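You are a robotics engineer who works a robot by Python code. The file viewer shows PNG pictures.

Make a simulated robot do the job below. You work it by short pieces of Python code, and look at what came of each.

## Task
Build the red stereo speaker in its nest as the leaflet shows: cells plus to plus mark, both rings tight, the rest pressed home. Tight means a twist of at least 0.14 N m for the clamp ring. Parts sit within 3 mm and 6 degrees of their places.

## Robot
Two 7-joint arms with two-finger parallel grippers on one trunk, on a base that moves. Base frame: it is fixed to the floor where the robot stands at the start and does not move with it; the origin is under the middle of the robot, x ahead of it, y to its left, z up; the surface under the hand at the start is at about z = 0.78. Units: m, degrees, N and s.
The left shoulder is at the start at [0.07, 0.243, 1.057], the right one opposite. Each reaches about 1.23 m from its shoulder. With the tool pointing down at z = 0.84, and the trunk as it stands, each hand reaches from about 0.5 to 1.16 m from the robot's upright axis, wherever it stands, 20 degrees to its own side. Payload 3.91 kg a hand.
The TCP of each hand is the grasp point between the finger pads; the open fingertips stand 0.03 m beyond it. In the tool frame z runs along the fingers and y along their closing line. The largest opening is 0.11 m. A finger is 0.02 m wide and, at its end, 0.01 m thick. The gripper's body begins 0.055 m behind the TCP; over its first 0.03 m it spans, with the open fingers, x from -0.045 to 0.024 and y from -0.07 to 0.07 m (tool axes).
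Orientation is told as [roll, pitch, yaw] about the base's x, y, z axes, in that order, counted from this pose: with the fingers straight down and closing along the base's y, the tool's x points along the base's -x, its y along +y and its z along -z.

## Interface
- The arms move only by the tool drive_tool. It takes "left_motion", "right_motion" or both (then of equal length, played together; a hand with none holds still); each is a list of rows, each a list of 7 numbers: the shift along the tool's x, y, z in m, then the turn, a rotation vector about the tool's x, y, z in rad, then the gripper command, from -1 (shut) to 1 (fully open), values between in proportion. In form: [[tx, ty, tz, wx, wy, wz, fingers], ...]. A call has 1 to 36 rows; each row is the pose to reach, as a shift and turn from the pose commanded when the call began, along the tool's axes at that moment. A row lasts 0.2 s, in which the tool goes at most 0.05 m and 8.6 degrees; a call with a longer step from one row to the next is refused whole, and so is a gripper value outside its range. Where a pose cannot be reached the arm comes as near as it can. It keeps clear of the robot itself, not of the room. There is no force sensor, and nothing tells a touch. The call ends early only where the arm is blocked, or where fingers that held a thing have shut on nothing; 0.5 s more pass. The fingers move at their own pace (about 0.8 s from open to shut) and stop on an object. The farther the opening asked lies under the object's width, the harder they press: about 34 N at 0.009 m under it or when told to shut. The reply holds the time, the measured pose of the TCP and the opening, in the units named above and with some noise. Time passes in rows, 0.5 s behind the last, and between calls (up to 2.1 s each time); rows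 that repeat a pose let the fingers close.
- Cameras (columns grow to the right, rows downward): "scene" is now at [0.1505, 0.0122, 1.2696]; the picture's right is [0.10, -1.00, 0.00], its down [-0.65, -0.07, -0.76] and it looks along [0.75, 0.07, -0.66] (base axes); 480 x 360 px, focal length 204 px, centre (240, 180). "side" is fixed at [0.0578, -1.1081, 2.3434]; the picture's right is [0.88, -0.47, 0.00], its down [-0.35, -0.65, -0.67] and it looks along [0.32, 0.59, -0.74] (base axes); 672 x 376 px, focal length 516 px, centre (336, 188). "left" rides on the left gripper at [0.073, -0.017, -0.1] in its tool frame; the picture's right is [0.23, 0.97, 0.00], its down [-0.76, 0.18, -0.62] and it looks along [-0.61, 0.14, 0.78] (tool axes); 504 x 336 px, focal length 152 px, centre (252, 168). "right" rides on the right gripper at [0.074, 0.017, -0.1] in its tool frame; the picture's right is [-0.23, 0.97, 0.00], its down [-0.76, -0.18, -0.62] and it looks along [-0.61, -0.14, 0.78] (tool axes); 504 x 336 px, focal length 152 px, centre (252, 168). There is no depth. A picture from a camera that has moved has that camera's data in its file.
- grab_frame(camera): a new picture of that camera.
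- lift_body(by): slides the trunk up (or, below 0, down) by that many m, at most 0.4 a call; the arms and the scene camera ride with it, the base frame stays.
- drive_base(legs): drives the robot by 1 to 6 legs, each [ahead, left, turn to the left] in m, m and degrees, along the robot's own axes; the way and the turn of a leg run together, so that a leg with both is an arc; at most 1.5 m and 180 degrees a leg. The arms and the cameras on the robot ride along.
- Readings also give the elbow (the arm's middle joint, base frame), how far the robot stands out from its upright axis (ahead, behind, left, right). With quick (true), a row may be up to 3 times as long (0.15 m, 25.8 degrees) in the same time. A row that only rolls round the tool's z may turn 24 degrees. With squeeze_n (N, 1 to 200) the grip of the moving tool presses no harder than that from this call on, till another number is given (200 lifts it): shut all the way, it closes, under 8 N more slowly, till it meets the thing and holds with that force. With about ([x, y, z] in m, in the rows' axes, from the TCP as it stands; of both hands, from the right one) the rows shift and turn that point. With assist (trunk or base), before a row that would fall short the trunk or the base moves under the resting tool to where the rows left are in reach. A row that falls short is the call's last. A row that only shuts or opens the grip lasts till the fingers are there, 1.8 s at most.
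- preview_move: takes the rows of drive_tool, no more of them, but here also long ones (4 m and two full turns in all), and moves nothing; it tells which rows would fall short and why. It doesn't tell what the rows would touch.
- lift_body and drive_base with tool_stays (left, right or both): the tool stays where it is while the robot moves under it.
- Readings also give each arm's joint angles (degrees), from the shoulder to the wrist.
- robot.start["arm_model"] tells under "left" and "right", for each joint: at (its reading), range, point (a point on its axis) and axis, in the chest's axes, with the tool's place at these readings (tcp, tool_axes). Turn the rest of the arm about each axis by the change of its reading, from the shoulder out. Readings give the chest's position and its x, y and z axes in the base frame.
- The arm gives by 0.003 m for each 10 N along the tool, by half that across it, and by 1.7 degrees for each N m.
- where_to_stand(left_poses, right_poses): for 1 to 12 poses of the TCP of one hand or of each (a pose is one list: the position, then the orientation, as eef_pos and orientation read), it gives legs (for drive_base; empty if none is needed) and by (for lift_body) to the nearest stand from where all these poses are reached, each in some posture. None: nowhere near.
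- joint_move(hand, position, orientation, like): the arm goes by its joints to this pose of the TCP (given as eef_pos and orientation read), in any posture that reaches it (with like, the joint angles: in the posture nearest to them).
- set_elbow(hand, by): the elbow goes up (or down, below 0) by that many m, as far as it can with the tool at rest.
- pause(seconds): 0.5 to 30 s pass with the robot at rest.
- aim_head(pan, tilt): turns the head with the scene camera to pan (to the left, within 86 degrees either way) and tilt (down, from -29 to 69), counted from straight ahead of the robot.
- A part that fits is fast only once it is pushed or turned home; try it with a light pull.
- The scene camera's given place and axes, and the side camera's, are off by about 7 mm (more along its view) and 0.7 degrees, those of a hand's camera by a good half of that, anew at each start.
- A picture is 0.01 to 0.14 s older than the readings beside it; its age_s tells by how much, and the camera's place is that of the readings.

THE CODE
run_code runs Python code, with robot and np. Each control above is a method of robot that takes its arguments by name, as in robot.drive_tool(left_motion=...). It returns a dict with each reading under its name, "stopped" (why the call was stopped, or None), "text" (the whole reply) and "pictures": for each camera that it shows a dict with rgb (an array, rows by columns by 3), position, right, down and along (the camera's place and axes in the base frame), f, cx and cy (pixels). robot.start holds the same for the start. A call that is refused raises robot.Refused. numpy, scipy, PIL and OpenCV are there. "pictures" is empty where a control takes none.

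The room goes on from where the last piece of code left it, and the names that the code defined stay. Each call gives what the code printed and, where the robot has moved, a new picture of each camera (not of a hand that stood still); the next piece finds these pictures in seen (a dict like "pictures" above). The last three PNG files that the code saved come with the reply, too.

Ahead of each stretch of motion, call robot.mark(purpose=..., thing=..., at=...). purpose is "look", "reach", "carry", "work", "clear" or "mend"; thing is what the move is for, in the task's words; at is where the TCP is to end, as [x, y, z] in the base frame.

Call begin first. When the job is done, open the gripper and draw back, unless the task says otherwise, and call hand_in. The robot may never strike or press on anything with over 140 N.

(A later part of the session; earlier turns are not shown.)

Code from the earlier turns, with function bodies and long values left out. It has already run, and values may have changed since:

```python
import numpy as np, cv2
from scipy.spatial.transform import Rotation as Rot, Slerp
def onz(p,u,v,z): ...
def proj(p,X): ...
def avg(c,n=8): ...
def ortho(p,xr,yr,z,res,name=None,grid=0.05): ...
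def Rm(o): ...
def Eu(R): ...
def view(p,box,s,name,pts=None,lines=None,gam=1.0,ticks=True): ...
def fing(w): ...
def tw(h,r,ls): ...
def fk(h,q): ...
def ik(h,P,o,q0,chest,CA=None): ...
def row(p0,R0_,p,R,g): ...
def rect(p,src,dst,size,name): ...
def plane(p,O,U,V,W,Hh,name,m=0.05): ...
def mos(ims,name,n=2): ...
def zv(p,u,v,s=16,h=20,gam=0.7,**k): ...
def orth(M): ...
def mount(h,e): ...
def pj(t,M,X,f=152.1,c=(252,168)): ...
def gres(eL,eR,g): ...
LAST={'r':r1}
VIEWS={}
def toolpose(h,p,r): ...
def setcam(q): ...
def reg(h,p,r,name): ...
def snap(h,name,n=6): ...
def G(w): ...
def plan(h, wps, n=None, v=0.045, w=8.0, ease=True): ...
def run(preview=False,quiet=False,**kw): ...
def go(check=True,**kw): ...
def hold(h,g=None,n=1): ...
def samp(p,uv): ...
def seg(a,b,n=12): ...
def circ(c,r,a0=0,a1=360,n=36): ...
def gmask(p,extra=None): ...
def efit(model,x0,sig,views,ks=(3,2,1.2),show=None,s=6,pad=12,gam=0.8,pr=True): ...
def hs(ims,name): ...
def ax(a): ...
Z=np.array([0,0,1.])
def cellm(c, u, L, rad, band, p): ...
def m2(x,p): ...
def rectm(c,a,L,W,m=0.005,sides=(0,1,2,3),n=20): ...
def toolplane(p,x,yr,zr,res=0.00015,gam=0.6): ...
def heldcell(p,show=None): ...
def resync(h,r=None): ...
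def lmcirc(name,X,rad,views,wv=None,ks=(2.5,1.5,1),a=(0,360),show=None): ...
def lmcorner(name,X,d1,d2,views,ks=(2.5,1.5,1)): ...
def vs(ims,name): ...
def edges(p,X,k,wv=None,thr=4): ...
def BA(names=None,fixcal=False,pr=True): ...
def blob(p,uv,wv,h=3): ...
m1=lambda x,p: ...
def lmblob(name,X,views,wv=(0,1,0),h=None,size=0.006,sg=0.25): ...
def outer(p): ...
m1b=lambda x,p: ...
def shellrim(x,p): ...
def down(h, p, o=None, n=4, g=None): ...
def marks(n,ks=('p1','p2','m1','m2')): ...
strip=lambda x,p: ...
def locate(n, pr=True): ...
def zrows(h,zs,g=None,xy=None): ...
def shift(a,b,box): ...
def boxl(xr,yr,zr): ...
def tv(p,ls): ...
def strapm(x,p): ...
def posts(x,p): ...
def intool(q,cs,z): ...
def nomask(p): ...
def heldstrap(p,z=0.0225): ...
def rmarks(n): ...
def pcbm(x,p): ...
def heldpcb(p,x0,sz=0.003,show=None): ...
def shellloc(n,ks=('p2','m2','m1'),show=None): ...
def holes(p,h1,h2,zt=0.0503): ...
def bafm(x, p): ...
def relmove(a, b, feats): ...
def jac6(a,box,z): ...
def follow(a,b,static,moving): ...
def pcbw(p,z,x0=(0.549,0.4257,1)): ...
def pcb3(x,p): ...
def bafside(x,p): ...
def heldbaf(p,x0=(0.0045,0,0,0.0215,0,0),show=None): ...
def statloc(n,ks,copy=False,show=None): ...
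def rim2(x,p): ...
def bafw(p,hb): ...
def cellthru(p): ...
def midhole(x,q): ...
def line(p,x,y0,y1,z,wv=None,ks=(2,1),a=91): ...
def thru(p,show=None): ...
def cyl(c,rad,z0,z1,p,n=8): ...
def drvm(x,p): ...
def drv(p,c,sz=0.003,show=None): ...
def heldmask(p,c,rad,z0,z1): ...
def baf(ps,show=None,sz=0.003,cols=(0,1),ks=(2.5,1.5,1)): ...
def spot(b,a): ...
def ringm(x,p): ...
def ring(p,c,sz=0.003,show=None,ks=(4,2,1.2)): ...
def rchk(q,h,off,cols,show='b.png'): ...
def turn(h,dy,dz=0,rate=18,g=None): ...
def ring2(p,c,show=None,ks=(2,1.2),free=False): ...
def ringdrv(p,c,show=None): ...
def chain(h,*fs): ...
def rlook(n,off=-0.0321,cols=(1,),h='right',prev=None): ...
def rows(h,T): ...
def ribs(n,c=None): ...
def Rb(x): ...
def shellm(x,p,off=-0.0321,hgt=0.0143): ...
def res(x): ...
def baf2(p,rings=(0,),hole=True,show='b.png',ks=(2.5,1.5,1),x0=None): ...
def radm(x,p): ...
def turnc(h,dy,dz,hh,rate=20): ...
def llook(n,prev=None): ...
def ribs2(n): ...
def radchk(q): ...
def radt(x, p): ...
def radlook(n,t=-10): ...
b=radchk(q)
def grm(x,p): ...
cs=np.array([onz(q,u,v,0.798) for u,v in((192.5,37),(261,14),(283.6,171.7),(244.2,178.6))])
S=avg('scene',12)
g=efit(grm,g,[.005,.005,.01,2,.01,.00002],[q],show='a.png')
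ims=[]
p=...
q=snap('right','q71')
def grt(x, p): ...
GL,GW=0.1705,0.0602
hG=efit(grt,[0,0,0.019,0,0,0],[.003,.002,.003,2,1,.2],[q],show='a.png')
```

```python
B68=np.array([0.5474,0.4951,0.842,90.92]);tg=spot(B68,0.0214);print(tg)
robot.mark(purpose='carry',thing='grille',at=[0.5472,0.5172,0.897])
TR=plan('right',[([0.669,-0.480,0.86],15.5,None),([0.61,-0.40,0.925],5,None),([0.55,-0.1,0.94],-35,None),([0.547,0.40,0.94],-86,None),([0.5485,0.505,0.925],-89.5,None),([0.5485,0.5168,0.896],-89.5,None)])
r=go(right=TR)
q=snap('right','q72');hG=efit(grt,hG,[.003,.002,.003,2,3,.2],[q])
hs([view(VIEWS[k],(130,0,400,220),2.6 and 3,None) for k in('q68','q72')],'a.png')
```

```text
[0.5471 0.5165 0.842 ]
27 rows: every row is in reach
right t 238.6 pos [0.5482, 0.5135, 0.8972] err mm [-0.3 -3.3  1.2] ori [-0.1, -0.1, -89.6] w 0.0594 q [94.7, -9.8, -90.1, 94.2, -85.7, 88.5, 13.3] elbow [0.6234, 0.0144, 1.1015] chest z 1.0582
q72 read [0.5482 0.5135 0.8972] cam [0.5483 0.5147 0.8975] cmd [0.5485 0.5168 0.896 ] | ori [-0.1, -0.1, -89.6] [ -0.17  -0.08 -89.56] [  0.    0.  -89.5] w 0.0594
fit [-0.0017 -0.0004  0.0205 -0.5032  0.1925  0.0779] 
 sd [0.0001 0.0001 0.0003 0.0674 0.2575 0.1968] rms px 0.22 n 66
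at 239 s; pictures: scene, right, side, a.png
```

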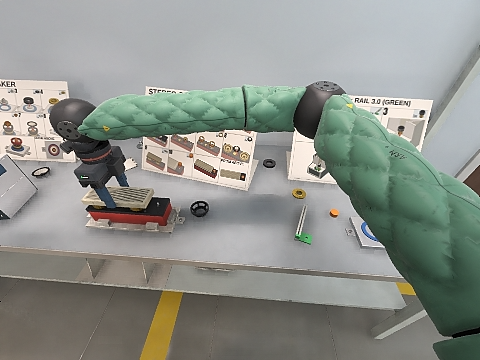

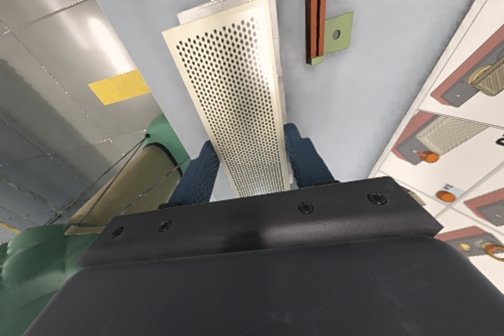

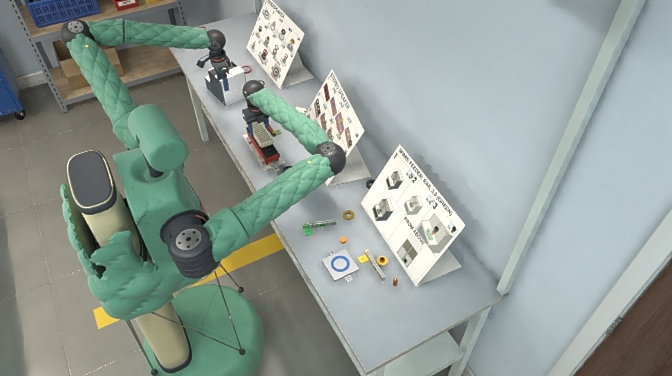

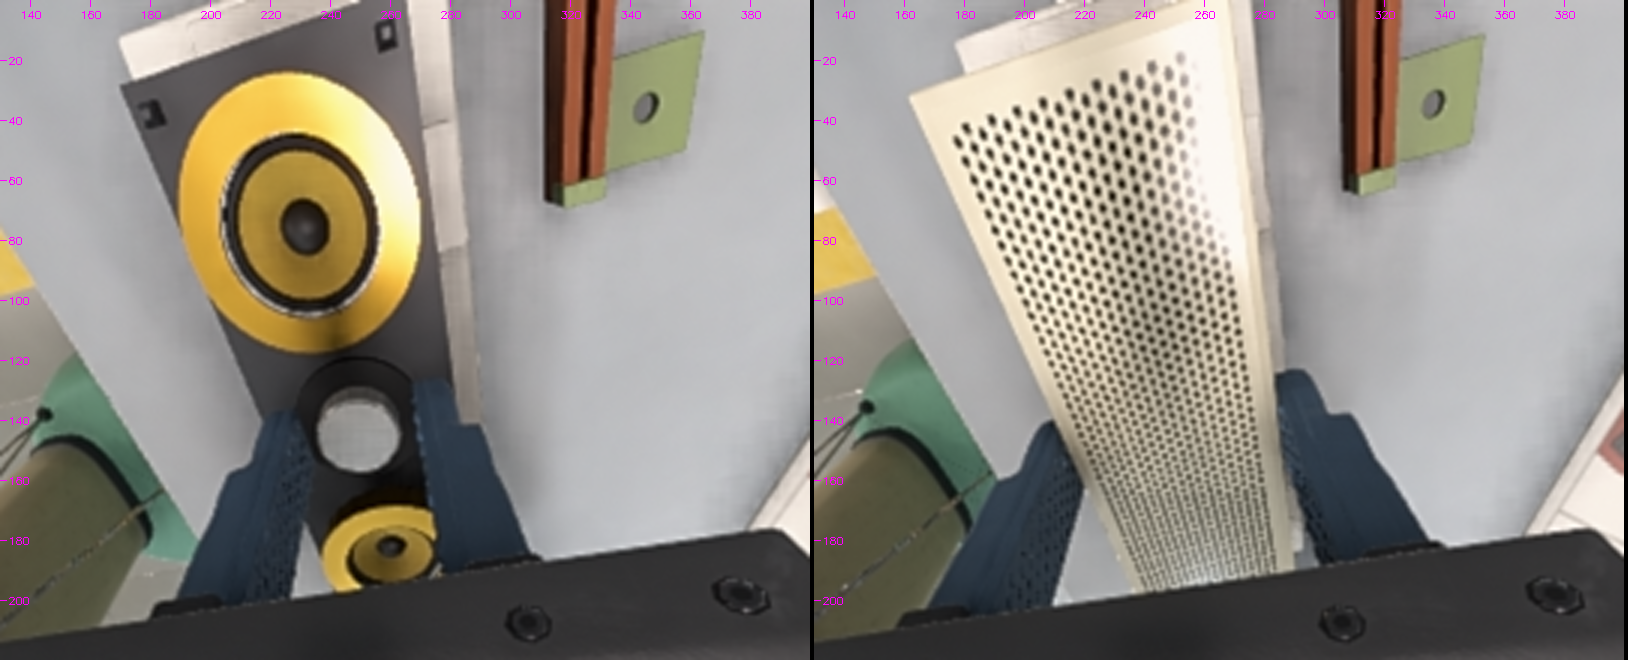

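```python
def oshift(a,b,xr,yr,z,res=0.0003):
    A=ortho(a,xr,yr,z,res,grid=0).mean(2).astype(np.float32);m=12
    B=ortho(b,(xr[0]-m*res,xr[1]+m*res),(yr[0]-m*res,yr[1]+m*res),z,res,grid=0).mean(2).astype(np.float32)
    W=np.array([[1,0,m],[0,1,m]],np.float32);cc,W=cv2.findTransformECC(A,B,W,cv2.MOTION_TRANSLATION,(3,100,1e-6),None,3)
    return np.array([-(W[1,2]-m)*res,-(W[0,2]-m)*res]),cc
a=VIEWS['q68']
FE=[(onz(a,345,35,0.782),0.012),(onz(a,170,13,0.790),0.0055),(onz(a,321,64,0.80),0.012),(onz(a,358,49,0.782),0.006),(onz(a,364,11,0.782),0.005)]
def reloc(q):
    A=[];y=[]
    for X,h in FE:
        d,cc=oshift(a,q,(X[0]-h,X[0]+h),(X[1]-h,X[1]+h),X[2]);e=X-q['position'];k=e[:2]/-e[2];rr=X-q['P']
        A+=[[1,0,k[0],-rr[1]],[0,1,k[1],rr[0]]];y+=list(d)
    A=np.array(A+[[0,0,0.2,0],[0,0,0,0.1]]);y=np.array(y+[0,0]);s=np.linalg.lstsq(A,y,rcond=None)[0]
    print('pose error mm',np.round(s[:3]*1000,2),'deg %.2f'%np.degrees(s[3]),'res',np.round(abs(A@s-y).max()*1000,2))
    return q['P']-s[:3],Rot.from_euler('z',-s[3]).as_matrix()@q['R']
def grchk(q):
    P,R=reloc(q);Rg=R@Rot.from_euler('zyx',hG[3:6],degrees=True).as_matrix();o=P+R@hG[:3]+Rg@[0,0,0.0155]
    print('grille bottom - place',np.round((o-tg)*1000,2),'angle %.2f'%(np.degrees(np.arctan2(Rg[1,0],Rg[0,0]))-B68[3]),'far end vs baffle end %.2f'%(((o+Rg[:,0]*GL/2-B68[:3])@ax(B68[3])[0]-0.10755)*1000),'slope',np.round(np.degrees(Rg[2,:2]),2))
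hG=np.array([-0.0013,-0.0003,0.0198,-0.48,0,0]);grchk(q)
L=avg('left',12);S=avg('scene',12)
view(L,(20,55,200,145),7,'a.png',gam=0.7);view(S,(80,180,185,240),11,'c.png',gam=0.7)
```

```text
pose error mm [ 0.03 -0.47  0.2 ] deg -0.01 res 0.29
grille bottom - place [ 0.8  -3.28 19.83] angle -0.01 far end vs baffle end -4.19 slope [-0.09 -0.13]
at 239 s; pictures: a.png, c.png
```

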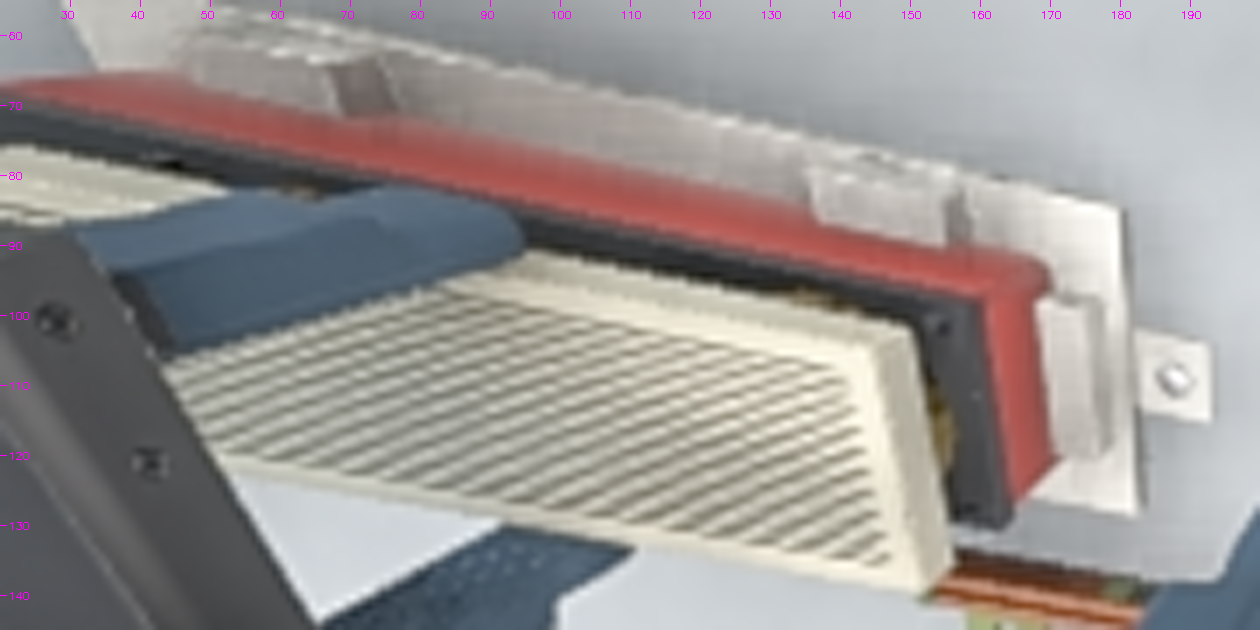

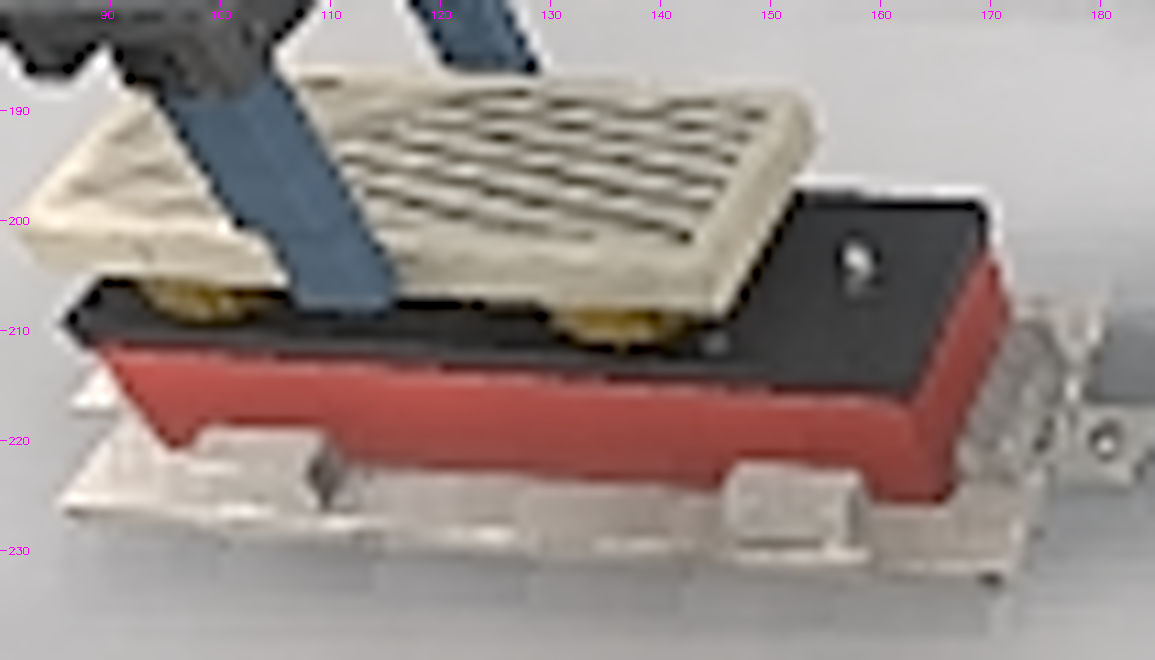

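```python
robot.mark(purpose='carry',thing='grille',at=[0.5474,0.518,0.878])
r=go(right=zrows('right',[0.895,0.8925,0.888,0.8845,0.8828],xy=[0.5482,0.5200]))
q=snap('right','q73');x=efit(grt,hG,[.003,.002,.003,2,3,.2],[q]);grchk(q)
L=avg('left',12);S=avg('scene',12)
view(L,(20,55,200,145),7,'a.png',gam=0.7);view(S,(80,180,185,240),11,'c.png',gam=0.7)
```

```text
5 rows: every row is in reach
right t 239.9 pos [0.547, 0.5181, 0.8828] err mm [-1.2 -1.9  0. ] ori [-0.1, -0.2, -89.6] w 0.0594 q [94.0, -10.2, -91.0, 93.9, -86.4, 87.9, 13.4] elbow [0.6247, 0.019, 1.0982] chest z 1.0582
q73 read [0.547  0.5181 0.8828] cam [0.5484 0.5184 0.8833] cmd [0.5482 0.52   0.8828] | ori [-0.1, -0.2, -89.6] [ -0.23  -0.09 -89.47] [  0.    0.  -89.5] w 0.0594
fit [-0.0017 -0.0003  0.0201 -0.5462 -0.048   0.0528] 
 sd [0.0001 0.0001 0.0003 0.0663 0.2632 0.1968] rms px 0.20 n 64
pose error mm [ 0.42 -0.   -1.01] deg 0.04 res 0.25
grille bottom - place [-0.16  0.37  6.78] angle -0.02 far end vs baffle end -0.53 slope [-0.14 -0.17]
at 240 s; pictures: scene, right, side, a.png, c.png
```

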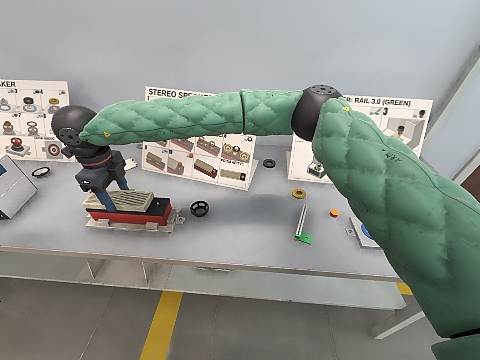

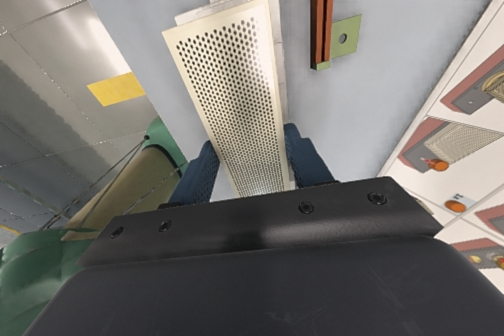

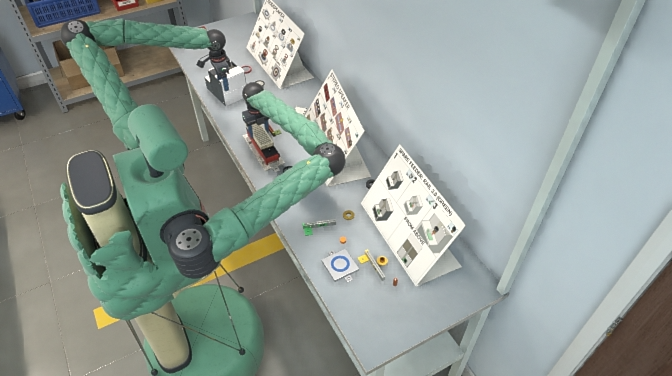

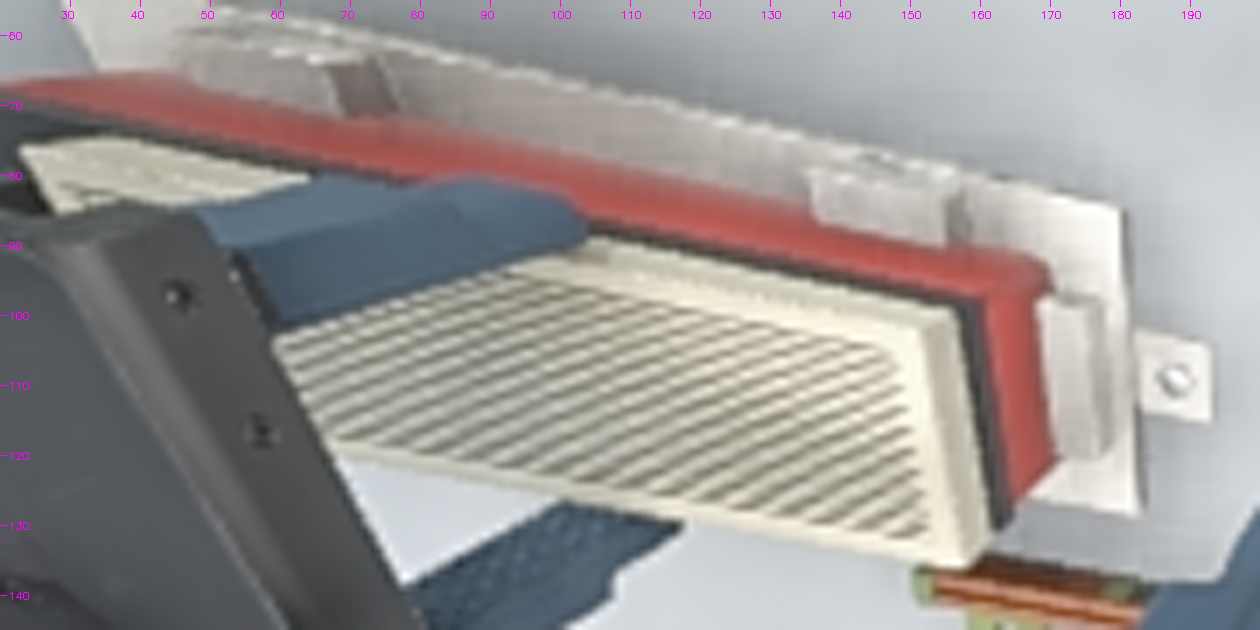

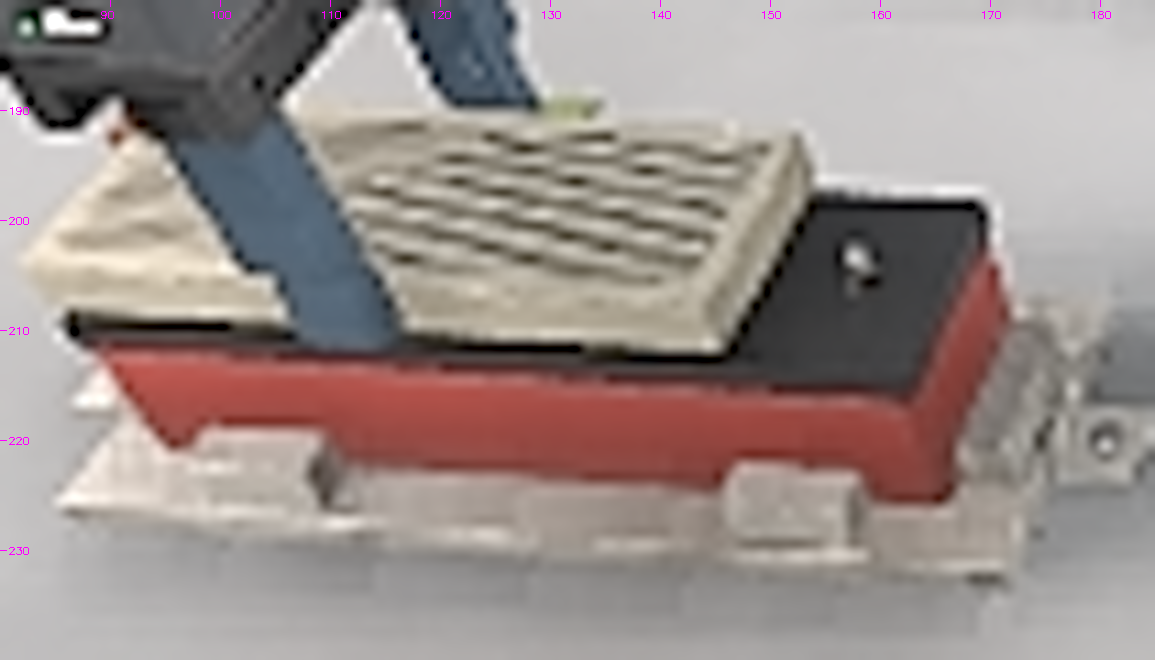

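```python
r=go(right=zrows('right',[0.8805,0.878,0.876,0.8745]))
def grlook(n):
    global L,S
    q=snap('right',n);x=efit(grt,hG,[.003,.002,.003,2,3,.2],[q]);grchk(q)
    L=avg('left',12);S=avg('scene',12);q['L']=L;q['S']=S
    view(L,(20,55,200,145),7,'a.png',gam=0.7);view(S,(80,180,185,240),11,'c.png',gam=0.7);return q
q=grlook('q74')
```

```text
4 rows: every row is in reach
right t 240.9 pos [0.5473, 0.5173, 0.878] err mm [-0.9 -2.7  3.5] ori [0.1, 0.0, -89.5] w 0.0594 q [93.8, -10.1, -91.4, 94.1, -86.9, 87.5, 13.4] elbow [0.6252, 0.0167, 1.0909] chest z 1.0584
q74 read [0.5473 0.5173 0.878 ] cam [0.548  0.5187 0.8809] cmd [0.5482 0.52   0.8745] | ori [0.1, 0.0, -89.5] [  0.08   0.17 -89.43] [  0.    0.  -89.5] w 0.0594
fit [-0.0017 -0.0003  0.0199 -0.5714 -0.1285  0.0242] 
 sd [0.0001 0.0001 0.0002 0.0681 0.2415 0.1967] rms px 0.16 n 63
pose error mm [0.33 0.5  0.34] deg 0.11 res 0.2
grille bottom - place [ 0.05 -0.26  1.79] angle -0.02 far end vs baffle end -1.16 slope [0.08 0.09]
at 241 s; pictures: scene, right, side, a.png, c.png
```

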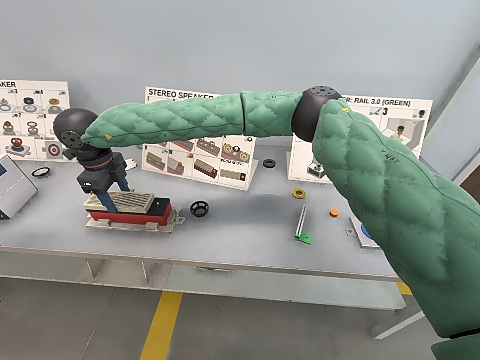

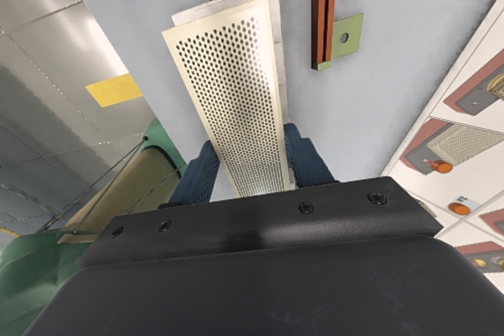

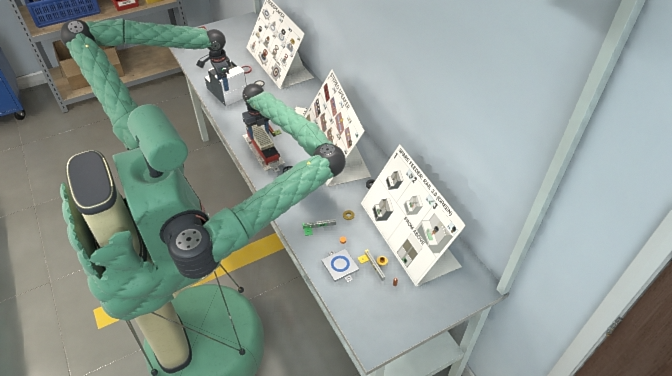

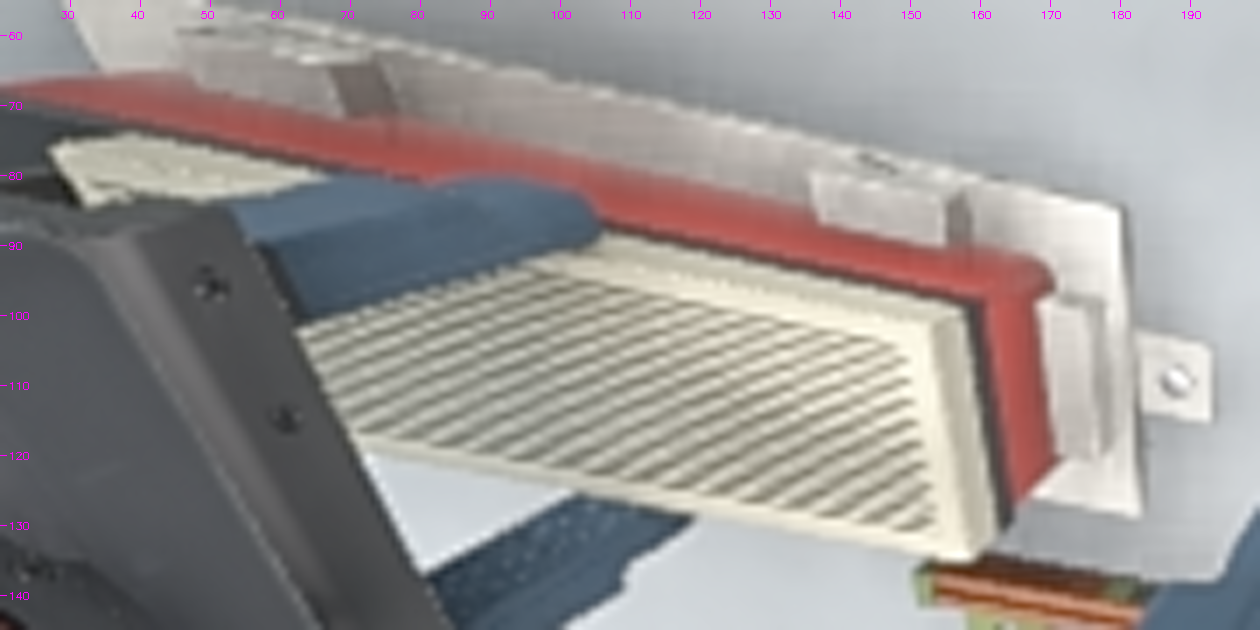

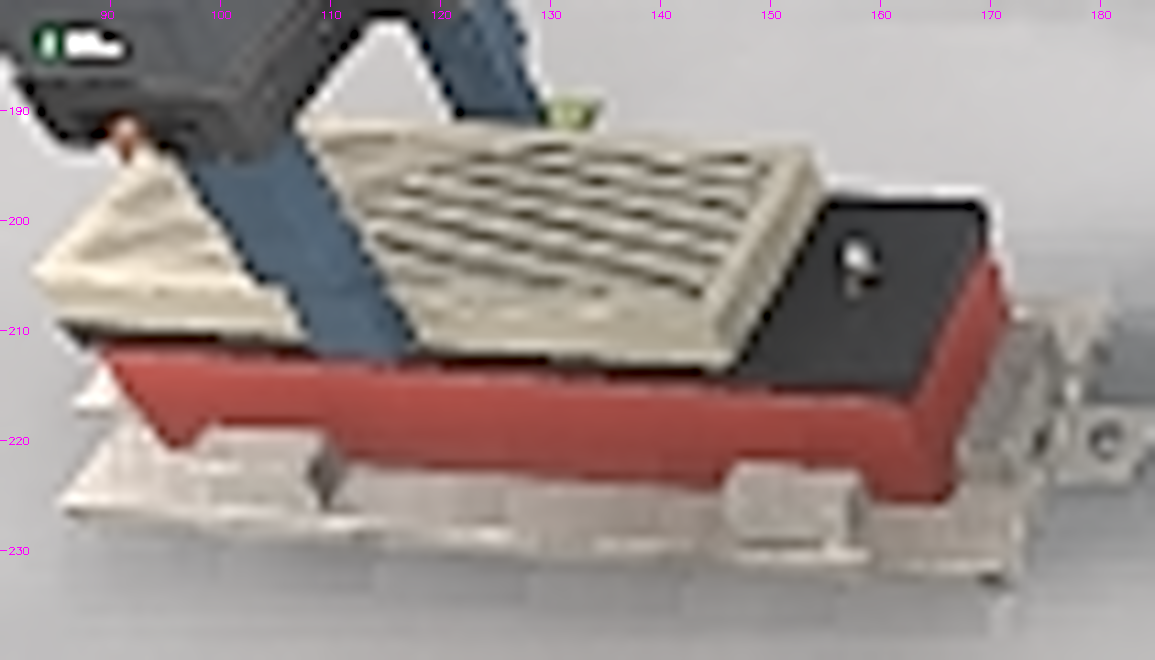

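```python
robot.mark(purpose='work',thing='grille',at=[0.5474,0.518,0.877])
r=go(right=zrows('right',[0.8725,0.870,0.8675,0.8655]),squeeze_n=30)
q=grlook('q75')
```

```text
4 rows: every row is in reach
right t 242.0 pos [0.5467, 0.5186, 0.8765] err mm [-1.5 -1.4 11. ] ori [0.0, 0.0, -89.4] w 0.0596 q [93.5, -10.3, -91.5, 93.6, -86.9, 87.4, 13.0] elbow [0.6234, 0.0206, 1.0889] chest z 1.0572
q75 read [0.5467 0.5186 0.8765] cam [0.5471 0.5184 0.8779] cmd [0.5482 0.52   0.8655] | ori [0.0, 0.0, -89.4] [ -0.09  -0.06 -89.39] [  0.    0.  -89.5] w 0.0596
fit [-0.002  -0.0003  0.0178 -0.4607  0.002   0.0447] 
 sd [0.0001 0.0001 0.0002 0.0644 0.2254 0.1966] rms px 0.20 n 64
pose error mm [-0.45  0.48  0.34] deg 0.06 res 0.19
grille bottom - place [-0.02  0.19 -0.41] angle 0.11 far end vs baffle end -0.71 slope [-0.03 -0.04]
at 242 s; pictures: scene, side, a.png, c.png
```

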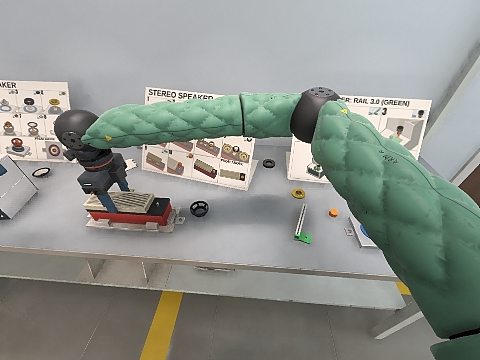

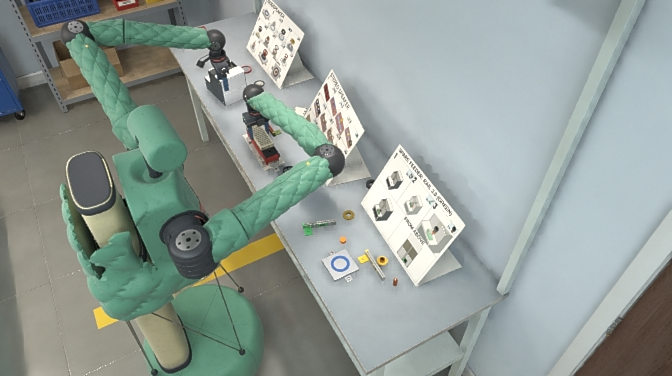

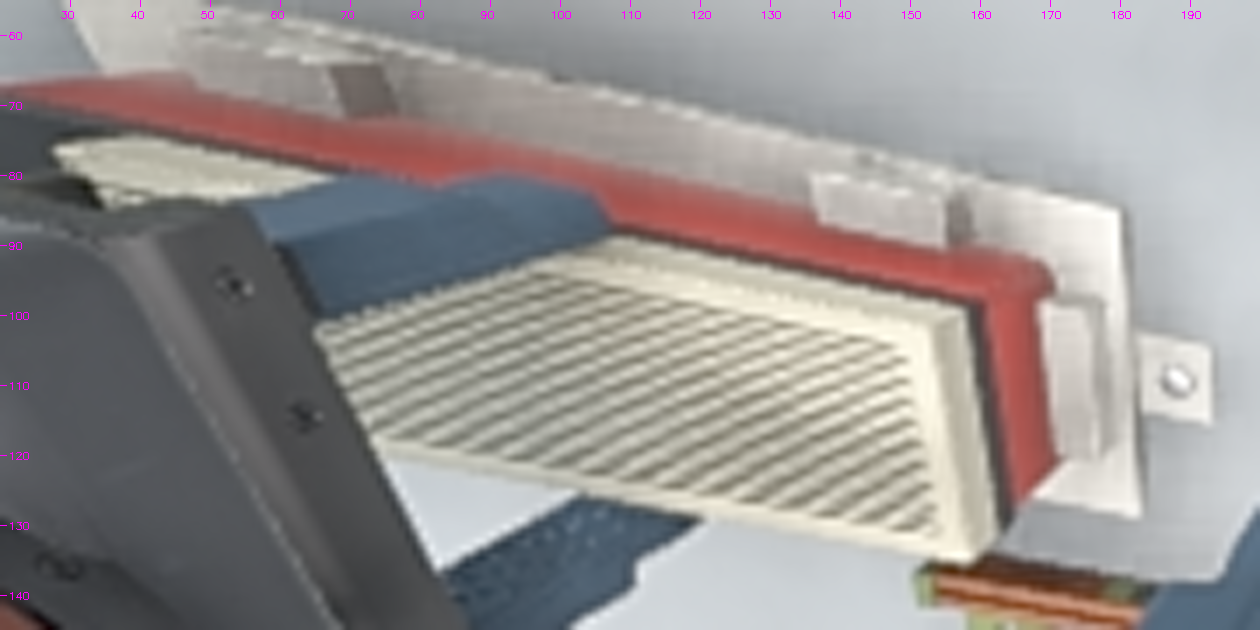

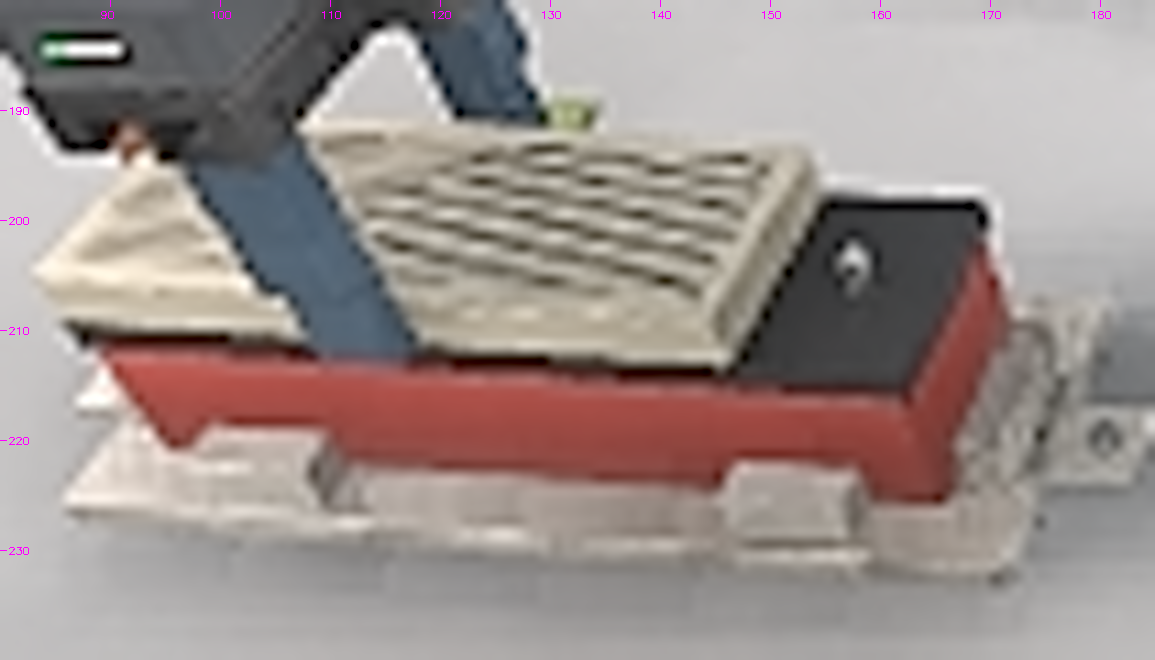

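```python
r=go(right=zrows('right',[0.872,0.877,0.8795,0.881]),squeeze_n=15)
q=grlook('q76');p=VIEWS['q75']
for nm,bx in(('shell end',(158,194,175,220)),('shaft',(153,198,163,210)),('grille',(140,188,154,206)),('nest',(172,212,190,228))): print(nm,shift(p['S'],q['S'],bx))
hs([view(VIEWS[k]['L'],(130,75,195,140),10,None,gam=0.7) for k in('q75','q76')],'b.png')
```

```text
4 rows: every row is in reach
right t 243.1 pos [0.5468, 0.5191, 0.8789] err mm [-1.4 -0.9 -2.1] ori [-0.2, 0.0, -89.4] w 0.0593 q [93.8, -10.1, -91.2, 94.0, -86.7, 87.5, 13.2] elbow [0.623, 0.0161, 1.0913] chest z 1.0568
q76 read [0.5468 0.5191 0.8789] cam [0.5479 0.5176 0.8798] cmd [0.5482 0.52   0.881 ] | ori [-0.2, 0.0, -89.4] [ -0.27  -0.06 -89.48] [  0.    0.  -89.5] w 0.0593
fit [-0.0017 -0.0002  0.017  -0.4241 -0.0625  0.02  ] 
 sd [0.0001 0.0001 0.0003 0.0646 0.2585 0.1975] rms px 0.24 n 57
pose error mm [-0.7   0.29 -0.3 ] deg 0.06 res 0.29
grille bottom - place [0.56 0.24 2.35] angle 0.06 far end vs baffle end -0.67 slope [-0.03 -0.24]
shell end [ 0.03 -0.83]
shaft [-0.21 -0.44]
grille [-0.17 -0.92]
nest [-0.05  0.03]
at 243 s; pictures: scene, side, a.png, c.png, b.png
```

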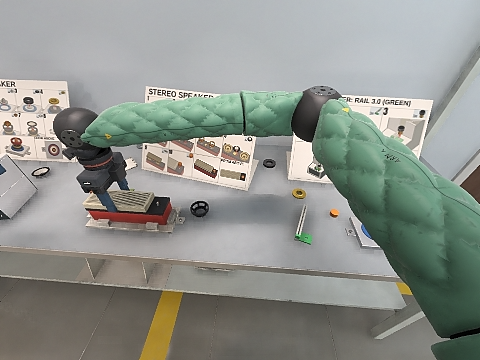

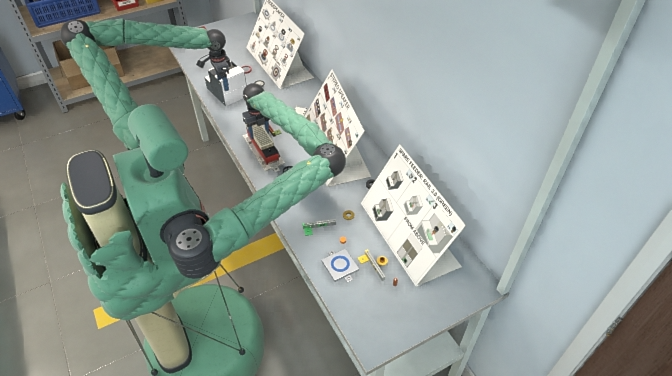

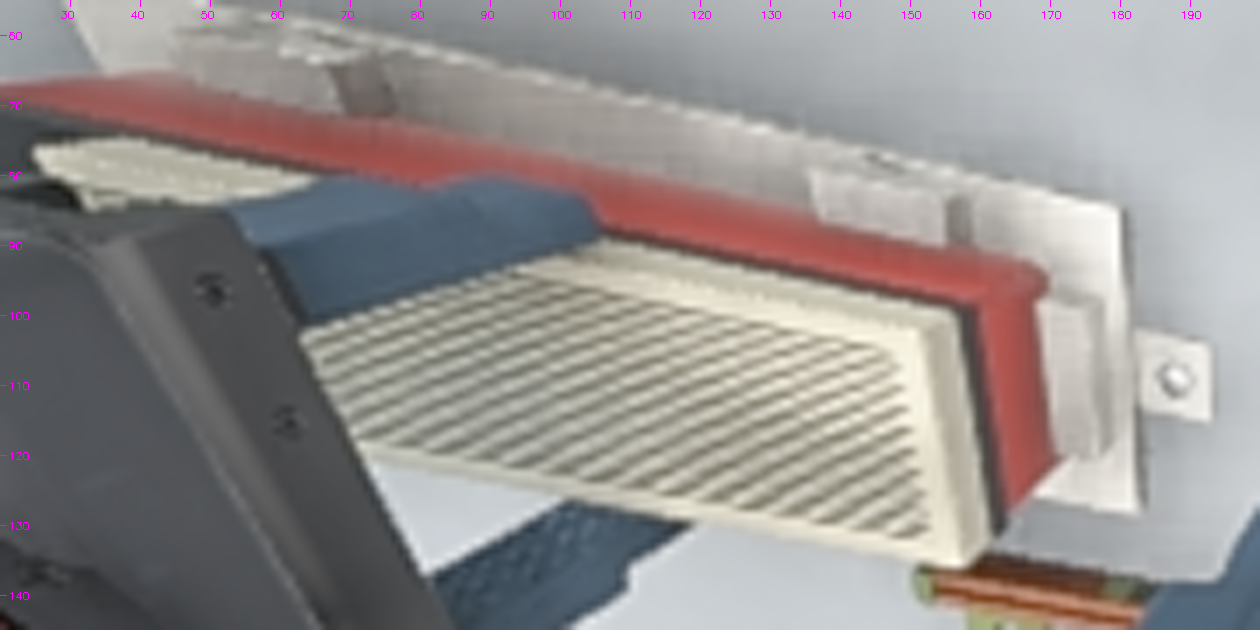

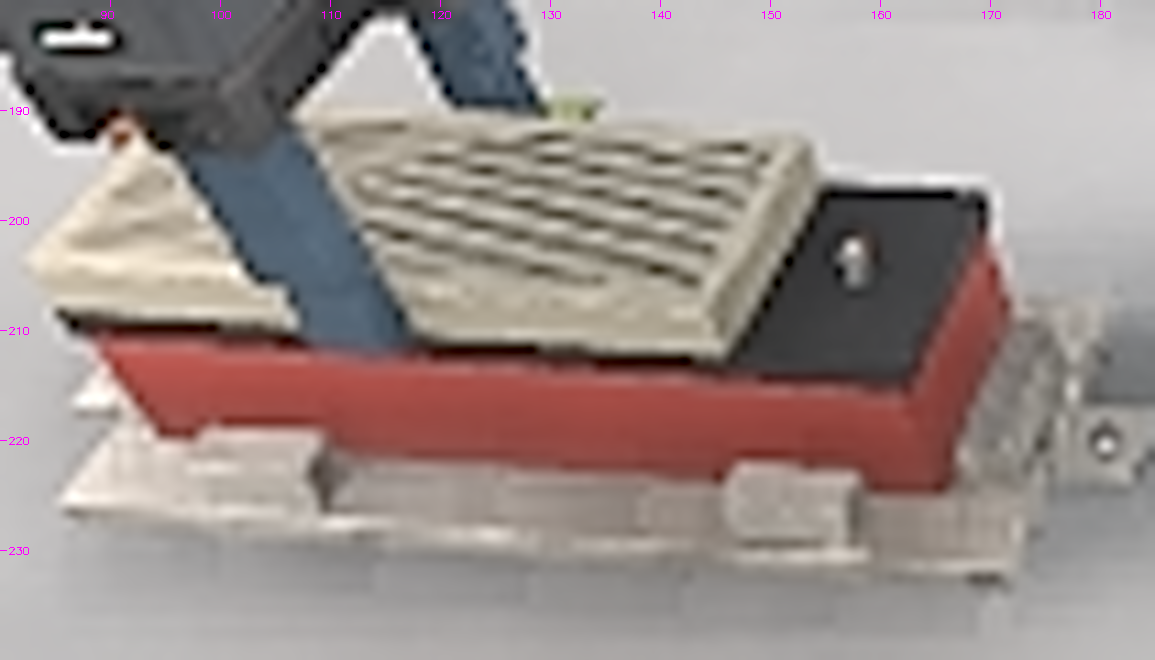

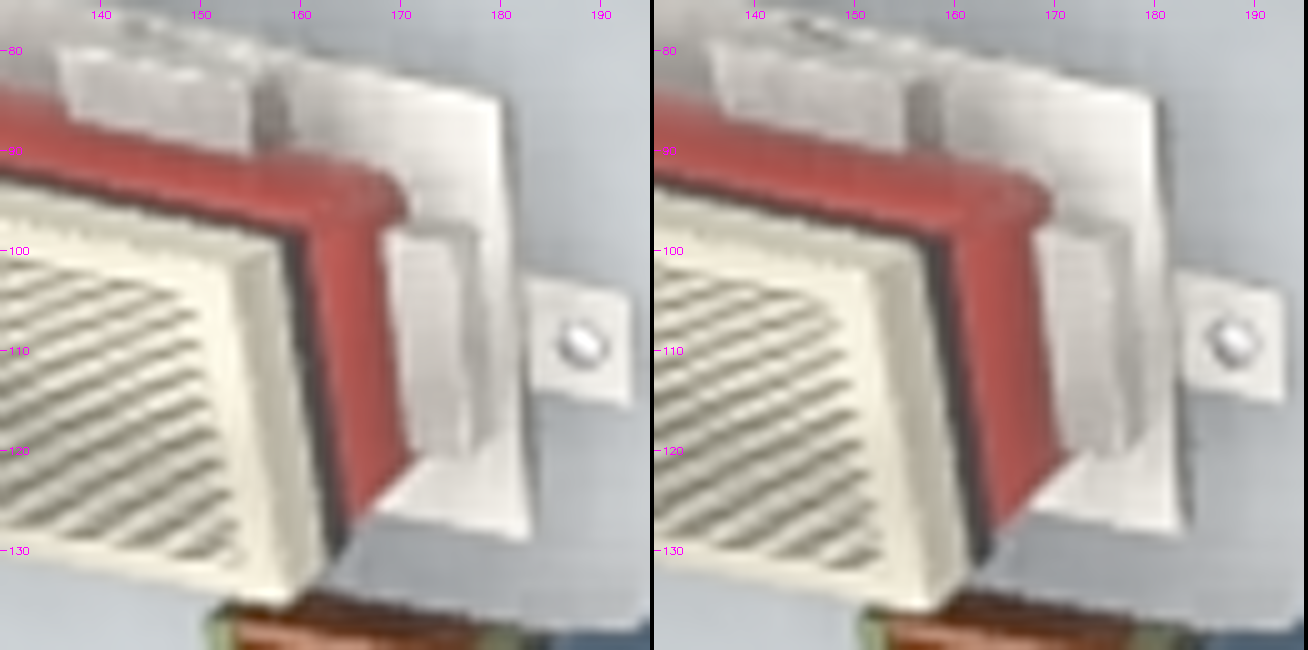

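```python
ORG=[-.7,0,.7]
def knm(x,p):
    c=x[:3];sl,a=cyl(c,x[3],c[2]+0.002,c[2]+x[4]-0.002,p)
    return [(circ(c,x[3],a-75,a+75,24),ORG),(circ(c+Z*x[4],x[3],a+100,a+260,24),ORG),(circ(c+Z*x[4],x[3],a-55,a+55,20),[-.6,-.4,0])]
c0=onz(VIEWS['q59'],410,97,0.786);c0[2]=0.7795
KN=efit(knm,np.r_[c0,0.0125,0.013],[.005,.005,.0005,.003,.005],[VIEWS[k] for k in('q57','q59')],ks=(4,3,2,1.2),show='a.png')
hs([view(VIEWS['q59'],(375,65,445,125),9,None),view(VIEWS['q40'],(455,60,504,115),9,None)],'b.png')
hs([view(VIEWS['q54'],(420,120,504,240),8,None),view(VIEWS['q44'],(0,100,150,200),6,None)],'c.png')
```

```text
fit [ 0.6207 -0.1018  0.7818  0.0118  0.0125] 
 sd [0.0003 0.0002 0.0004 0.0001 0.0001] rms px 0.41 n 129
at 243 s; pictures: a.png, b.png, c.png
```

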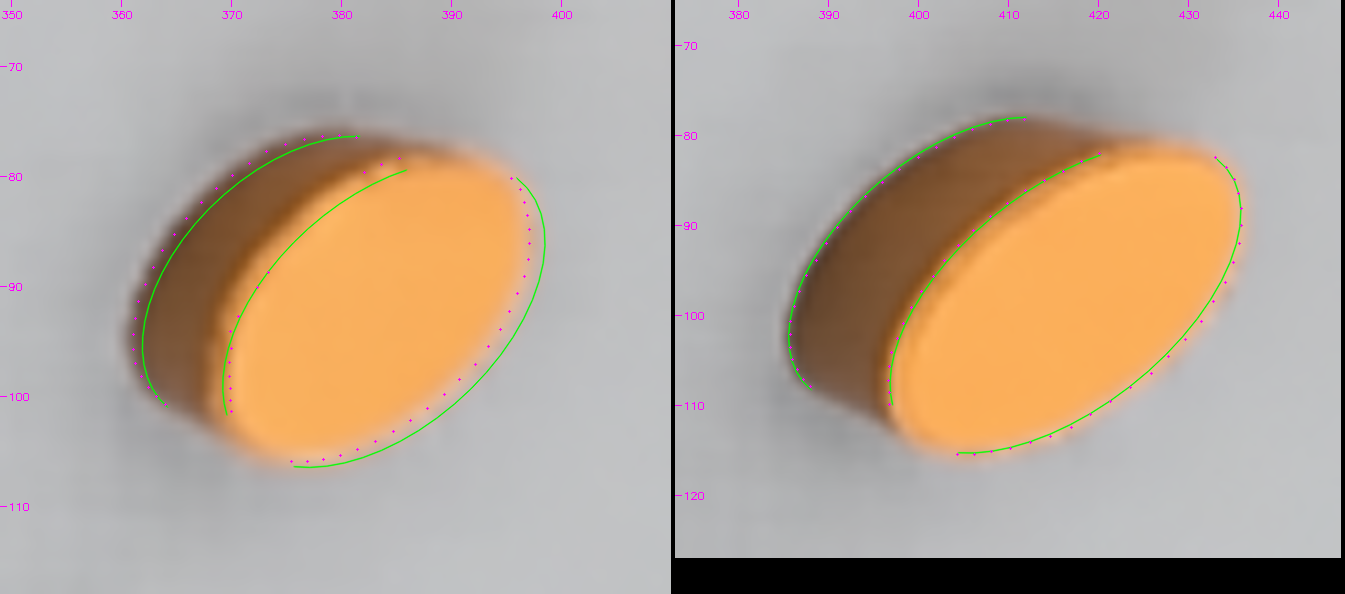

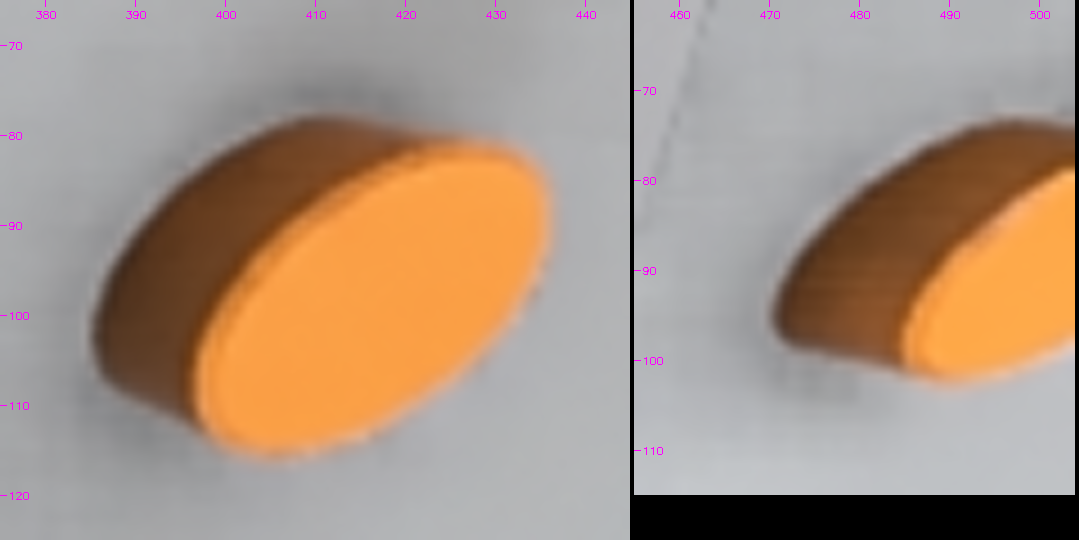

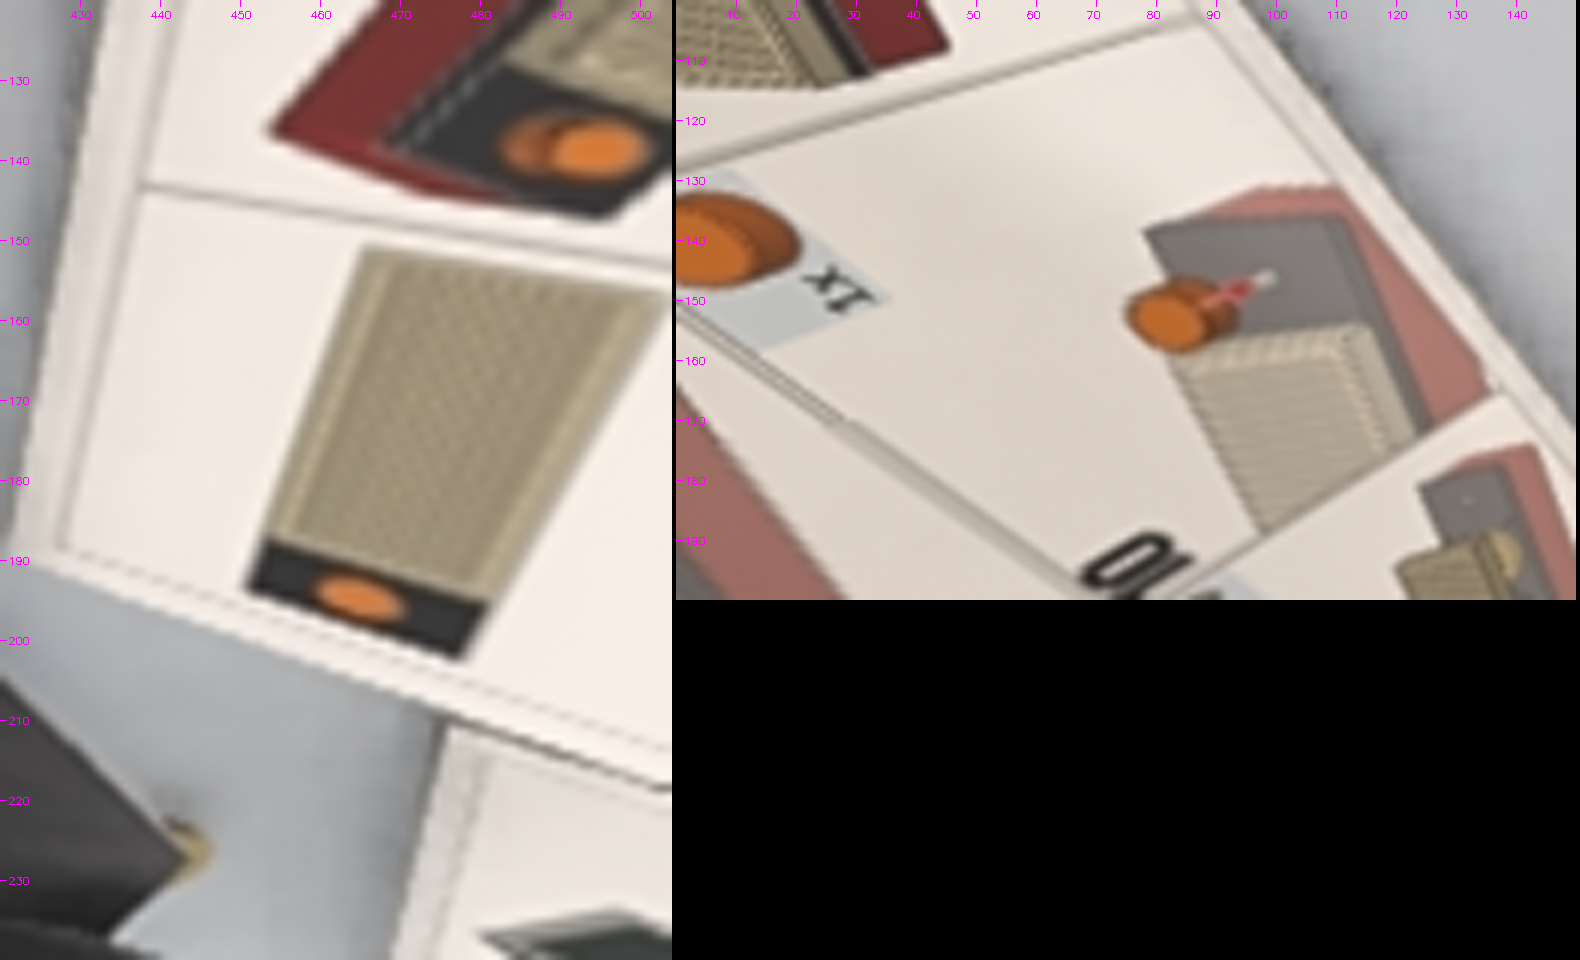

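```python
robot.mark(purpose='clear',thing='grille',at=[0.547,0.518,0.876])
r=go(right=chain('right',lambda:zrows('right',[0.877,0.874]),lambda:hold('right',G(0.07),1)))
q=snap('right','q77')
robot.mark(purpose='reach',thing='knob',at=[0.622,-0.102,0.832])
TR=plan('right',[([0.5482,0.518,0.91],None,None),([0.552,0.44,0.94],None,G(0.06)),([0.615,-0.03,0.905],-90,G(0.04)),([0.6235,-0.098,0.86],None,None),([0.6240,-0.1025,0.830],None,None)])
r=go(right=TR)
q=snap('right','q78')
x=efit(knm,np.r_[0.622,-0.102,0.7795,0.012,0.013],[.005,.005,.0001,.003,.005],[q],ks=(4,3,2,1.2),show='a.png');print(x[:3]-q['P'])
```

```text
3 rows: every row is in reach
right t 244.0 pos [0.546, 0.5184, 0.8747] err mm [-2.2 -1.6  0.7] ori [-0.1, -0.1, -89.3] w 0.0698 q [93.6, -10.2, -91.6, 94.2, -87.0, 87.4, 13.3] elbow [0.6225, 0.0178, 1.0903] chest z 1.057
q77 read [0.546  0.5184 0.8747] cam [0.5467 0.5182 0.8755] cmd [0.5482 0.52   0.874 ] | ori [-0.1, -0.1, -89.3] [ -0.13  -0.08 -89.18] [  0.    0.  -89.5] w 0.0698
18 rows: every row is in reach
right t 248.0 pos [0.6247, -0.105, 0.8314] err mm [ 0.7 -2.5  1.4] ori [-0.1, 0.0, -89.9] w 0.0403 q [88.1, 59.2, -92.0, 128.4, -93.1, 87.7, -21.1] elbow [0.4057, -0.5594, 1.0455] chest z 1.0575
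q78 read [ 0.6247 -0.105   0.8314] cam [ 0.6241 -0.1036  0.833 ] cmd [ 0.624  -0.1025  0.83  ] | ori [-0.1, 0.0, -89.9] [ -0.18  -0.13 -89.88] [  0.   0. -90.] w 0.0403
fit [ 0.6216 -0.1022  0.7795  0.0118  0.0123] 
 sd [0.0001 0.0002 0.0001 0.0001 0.0003] rms px 0.23 n 68
[-0.0028  0.0021 -0.0527]
at 248 s; pictures: scene, right, side, a.png
```

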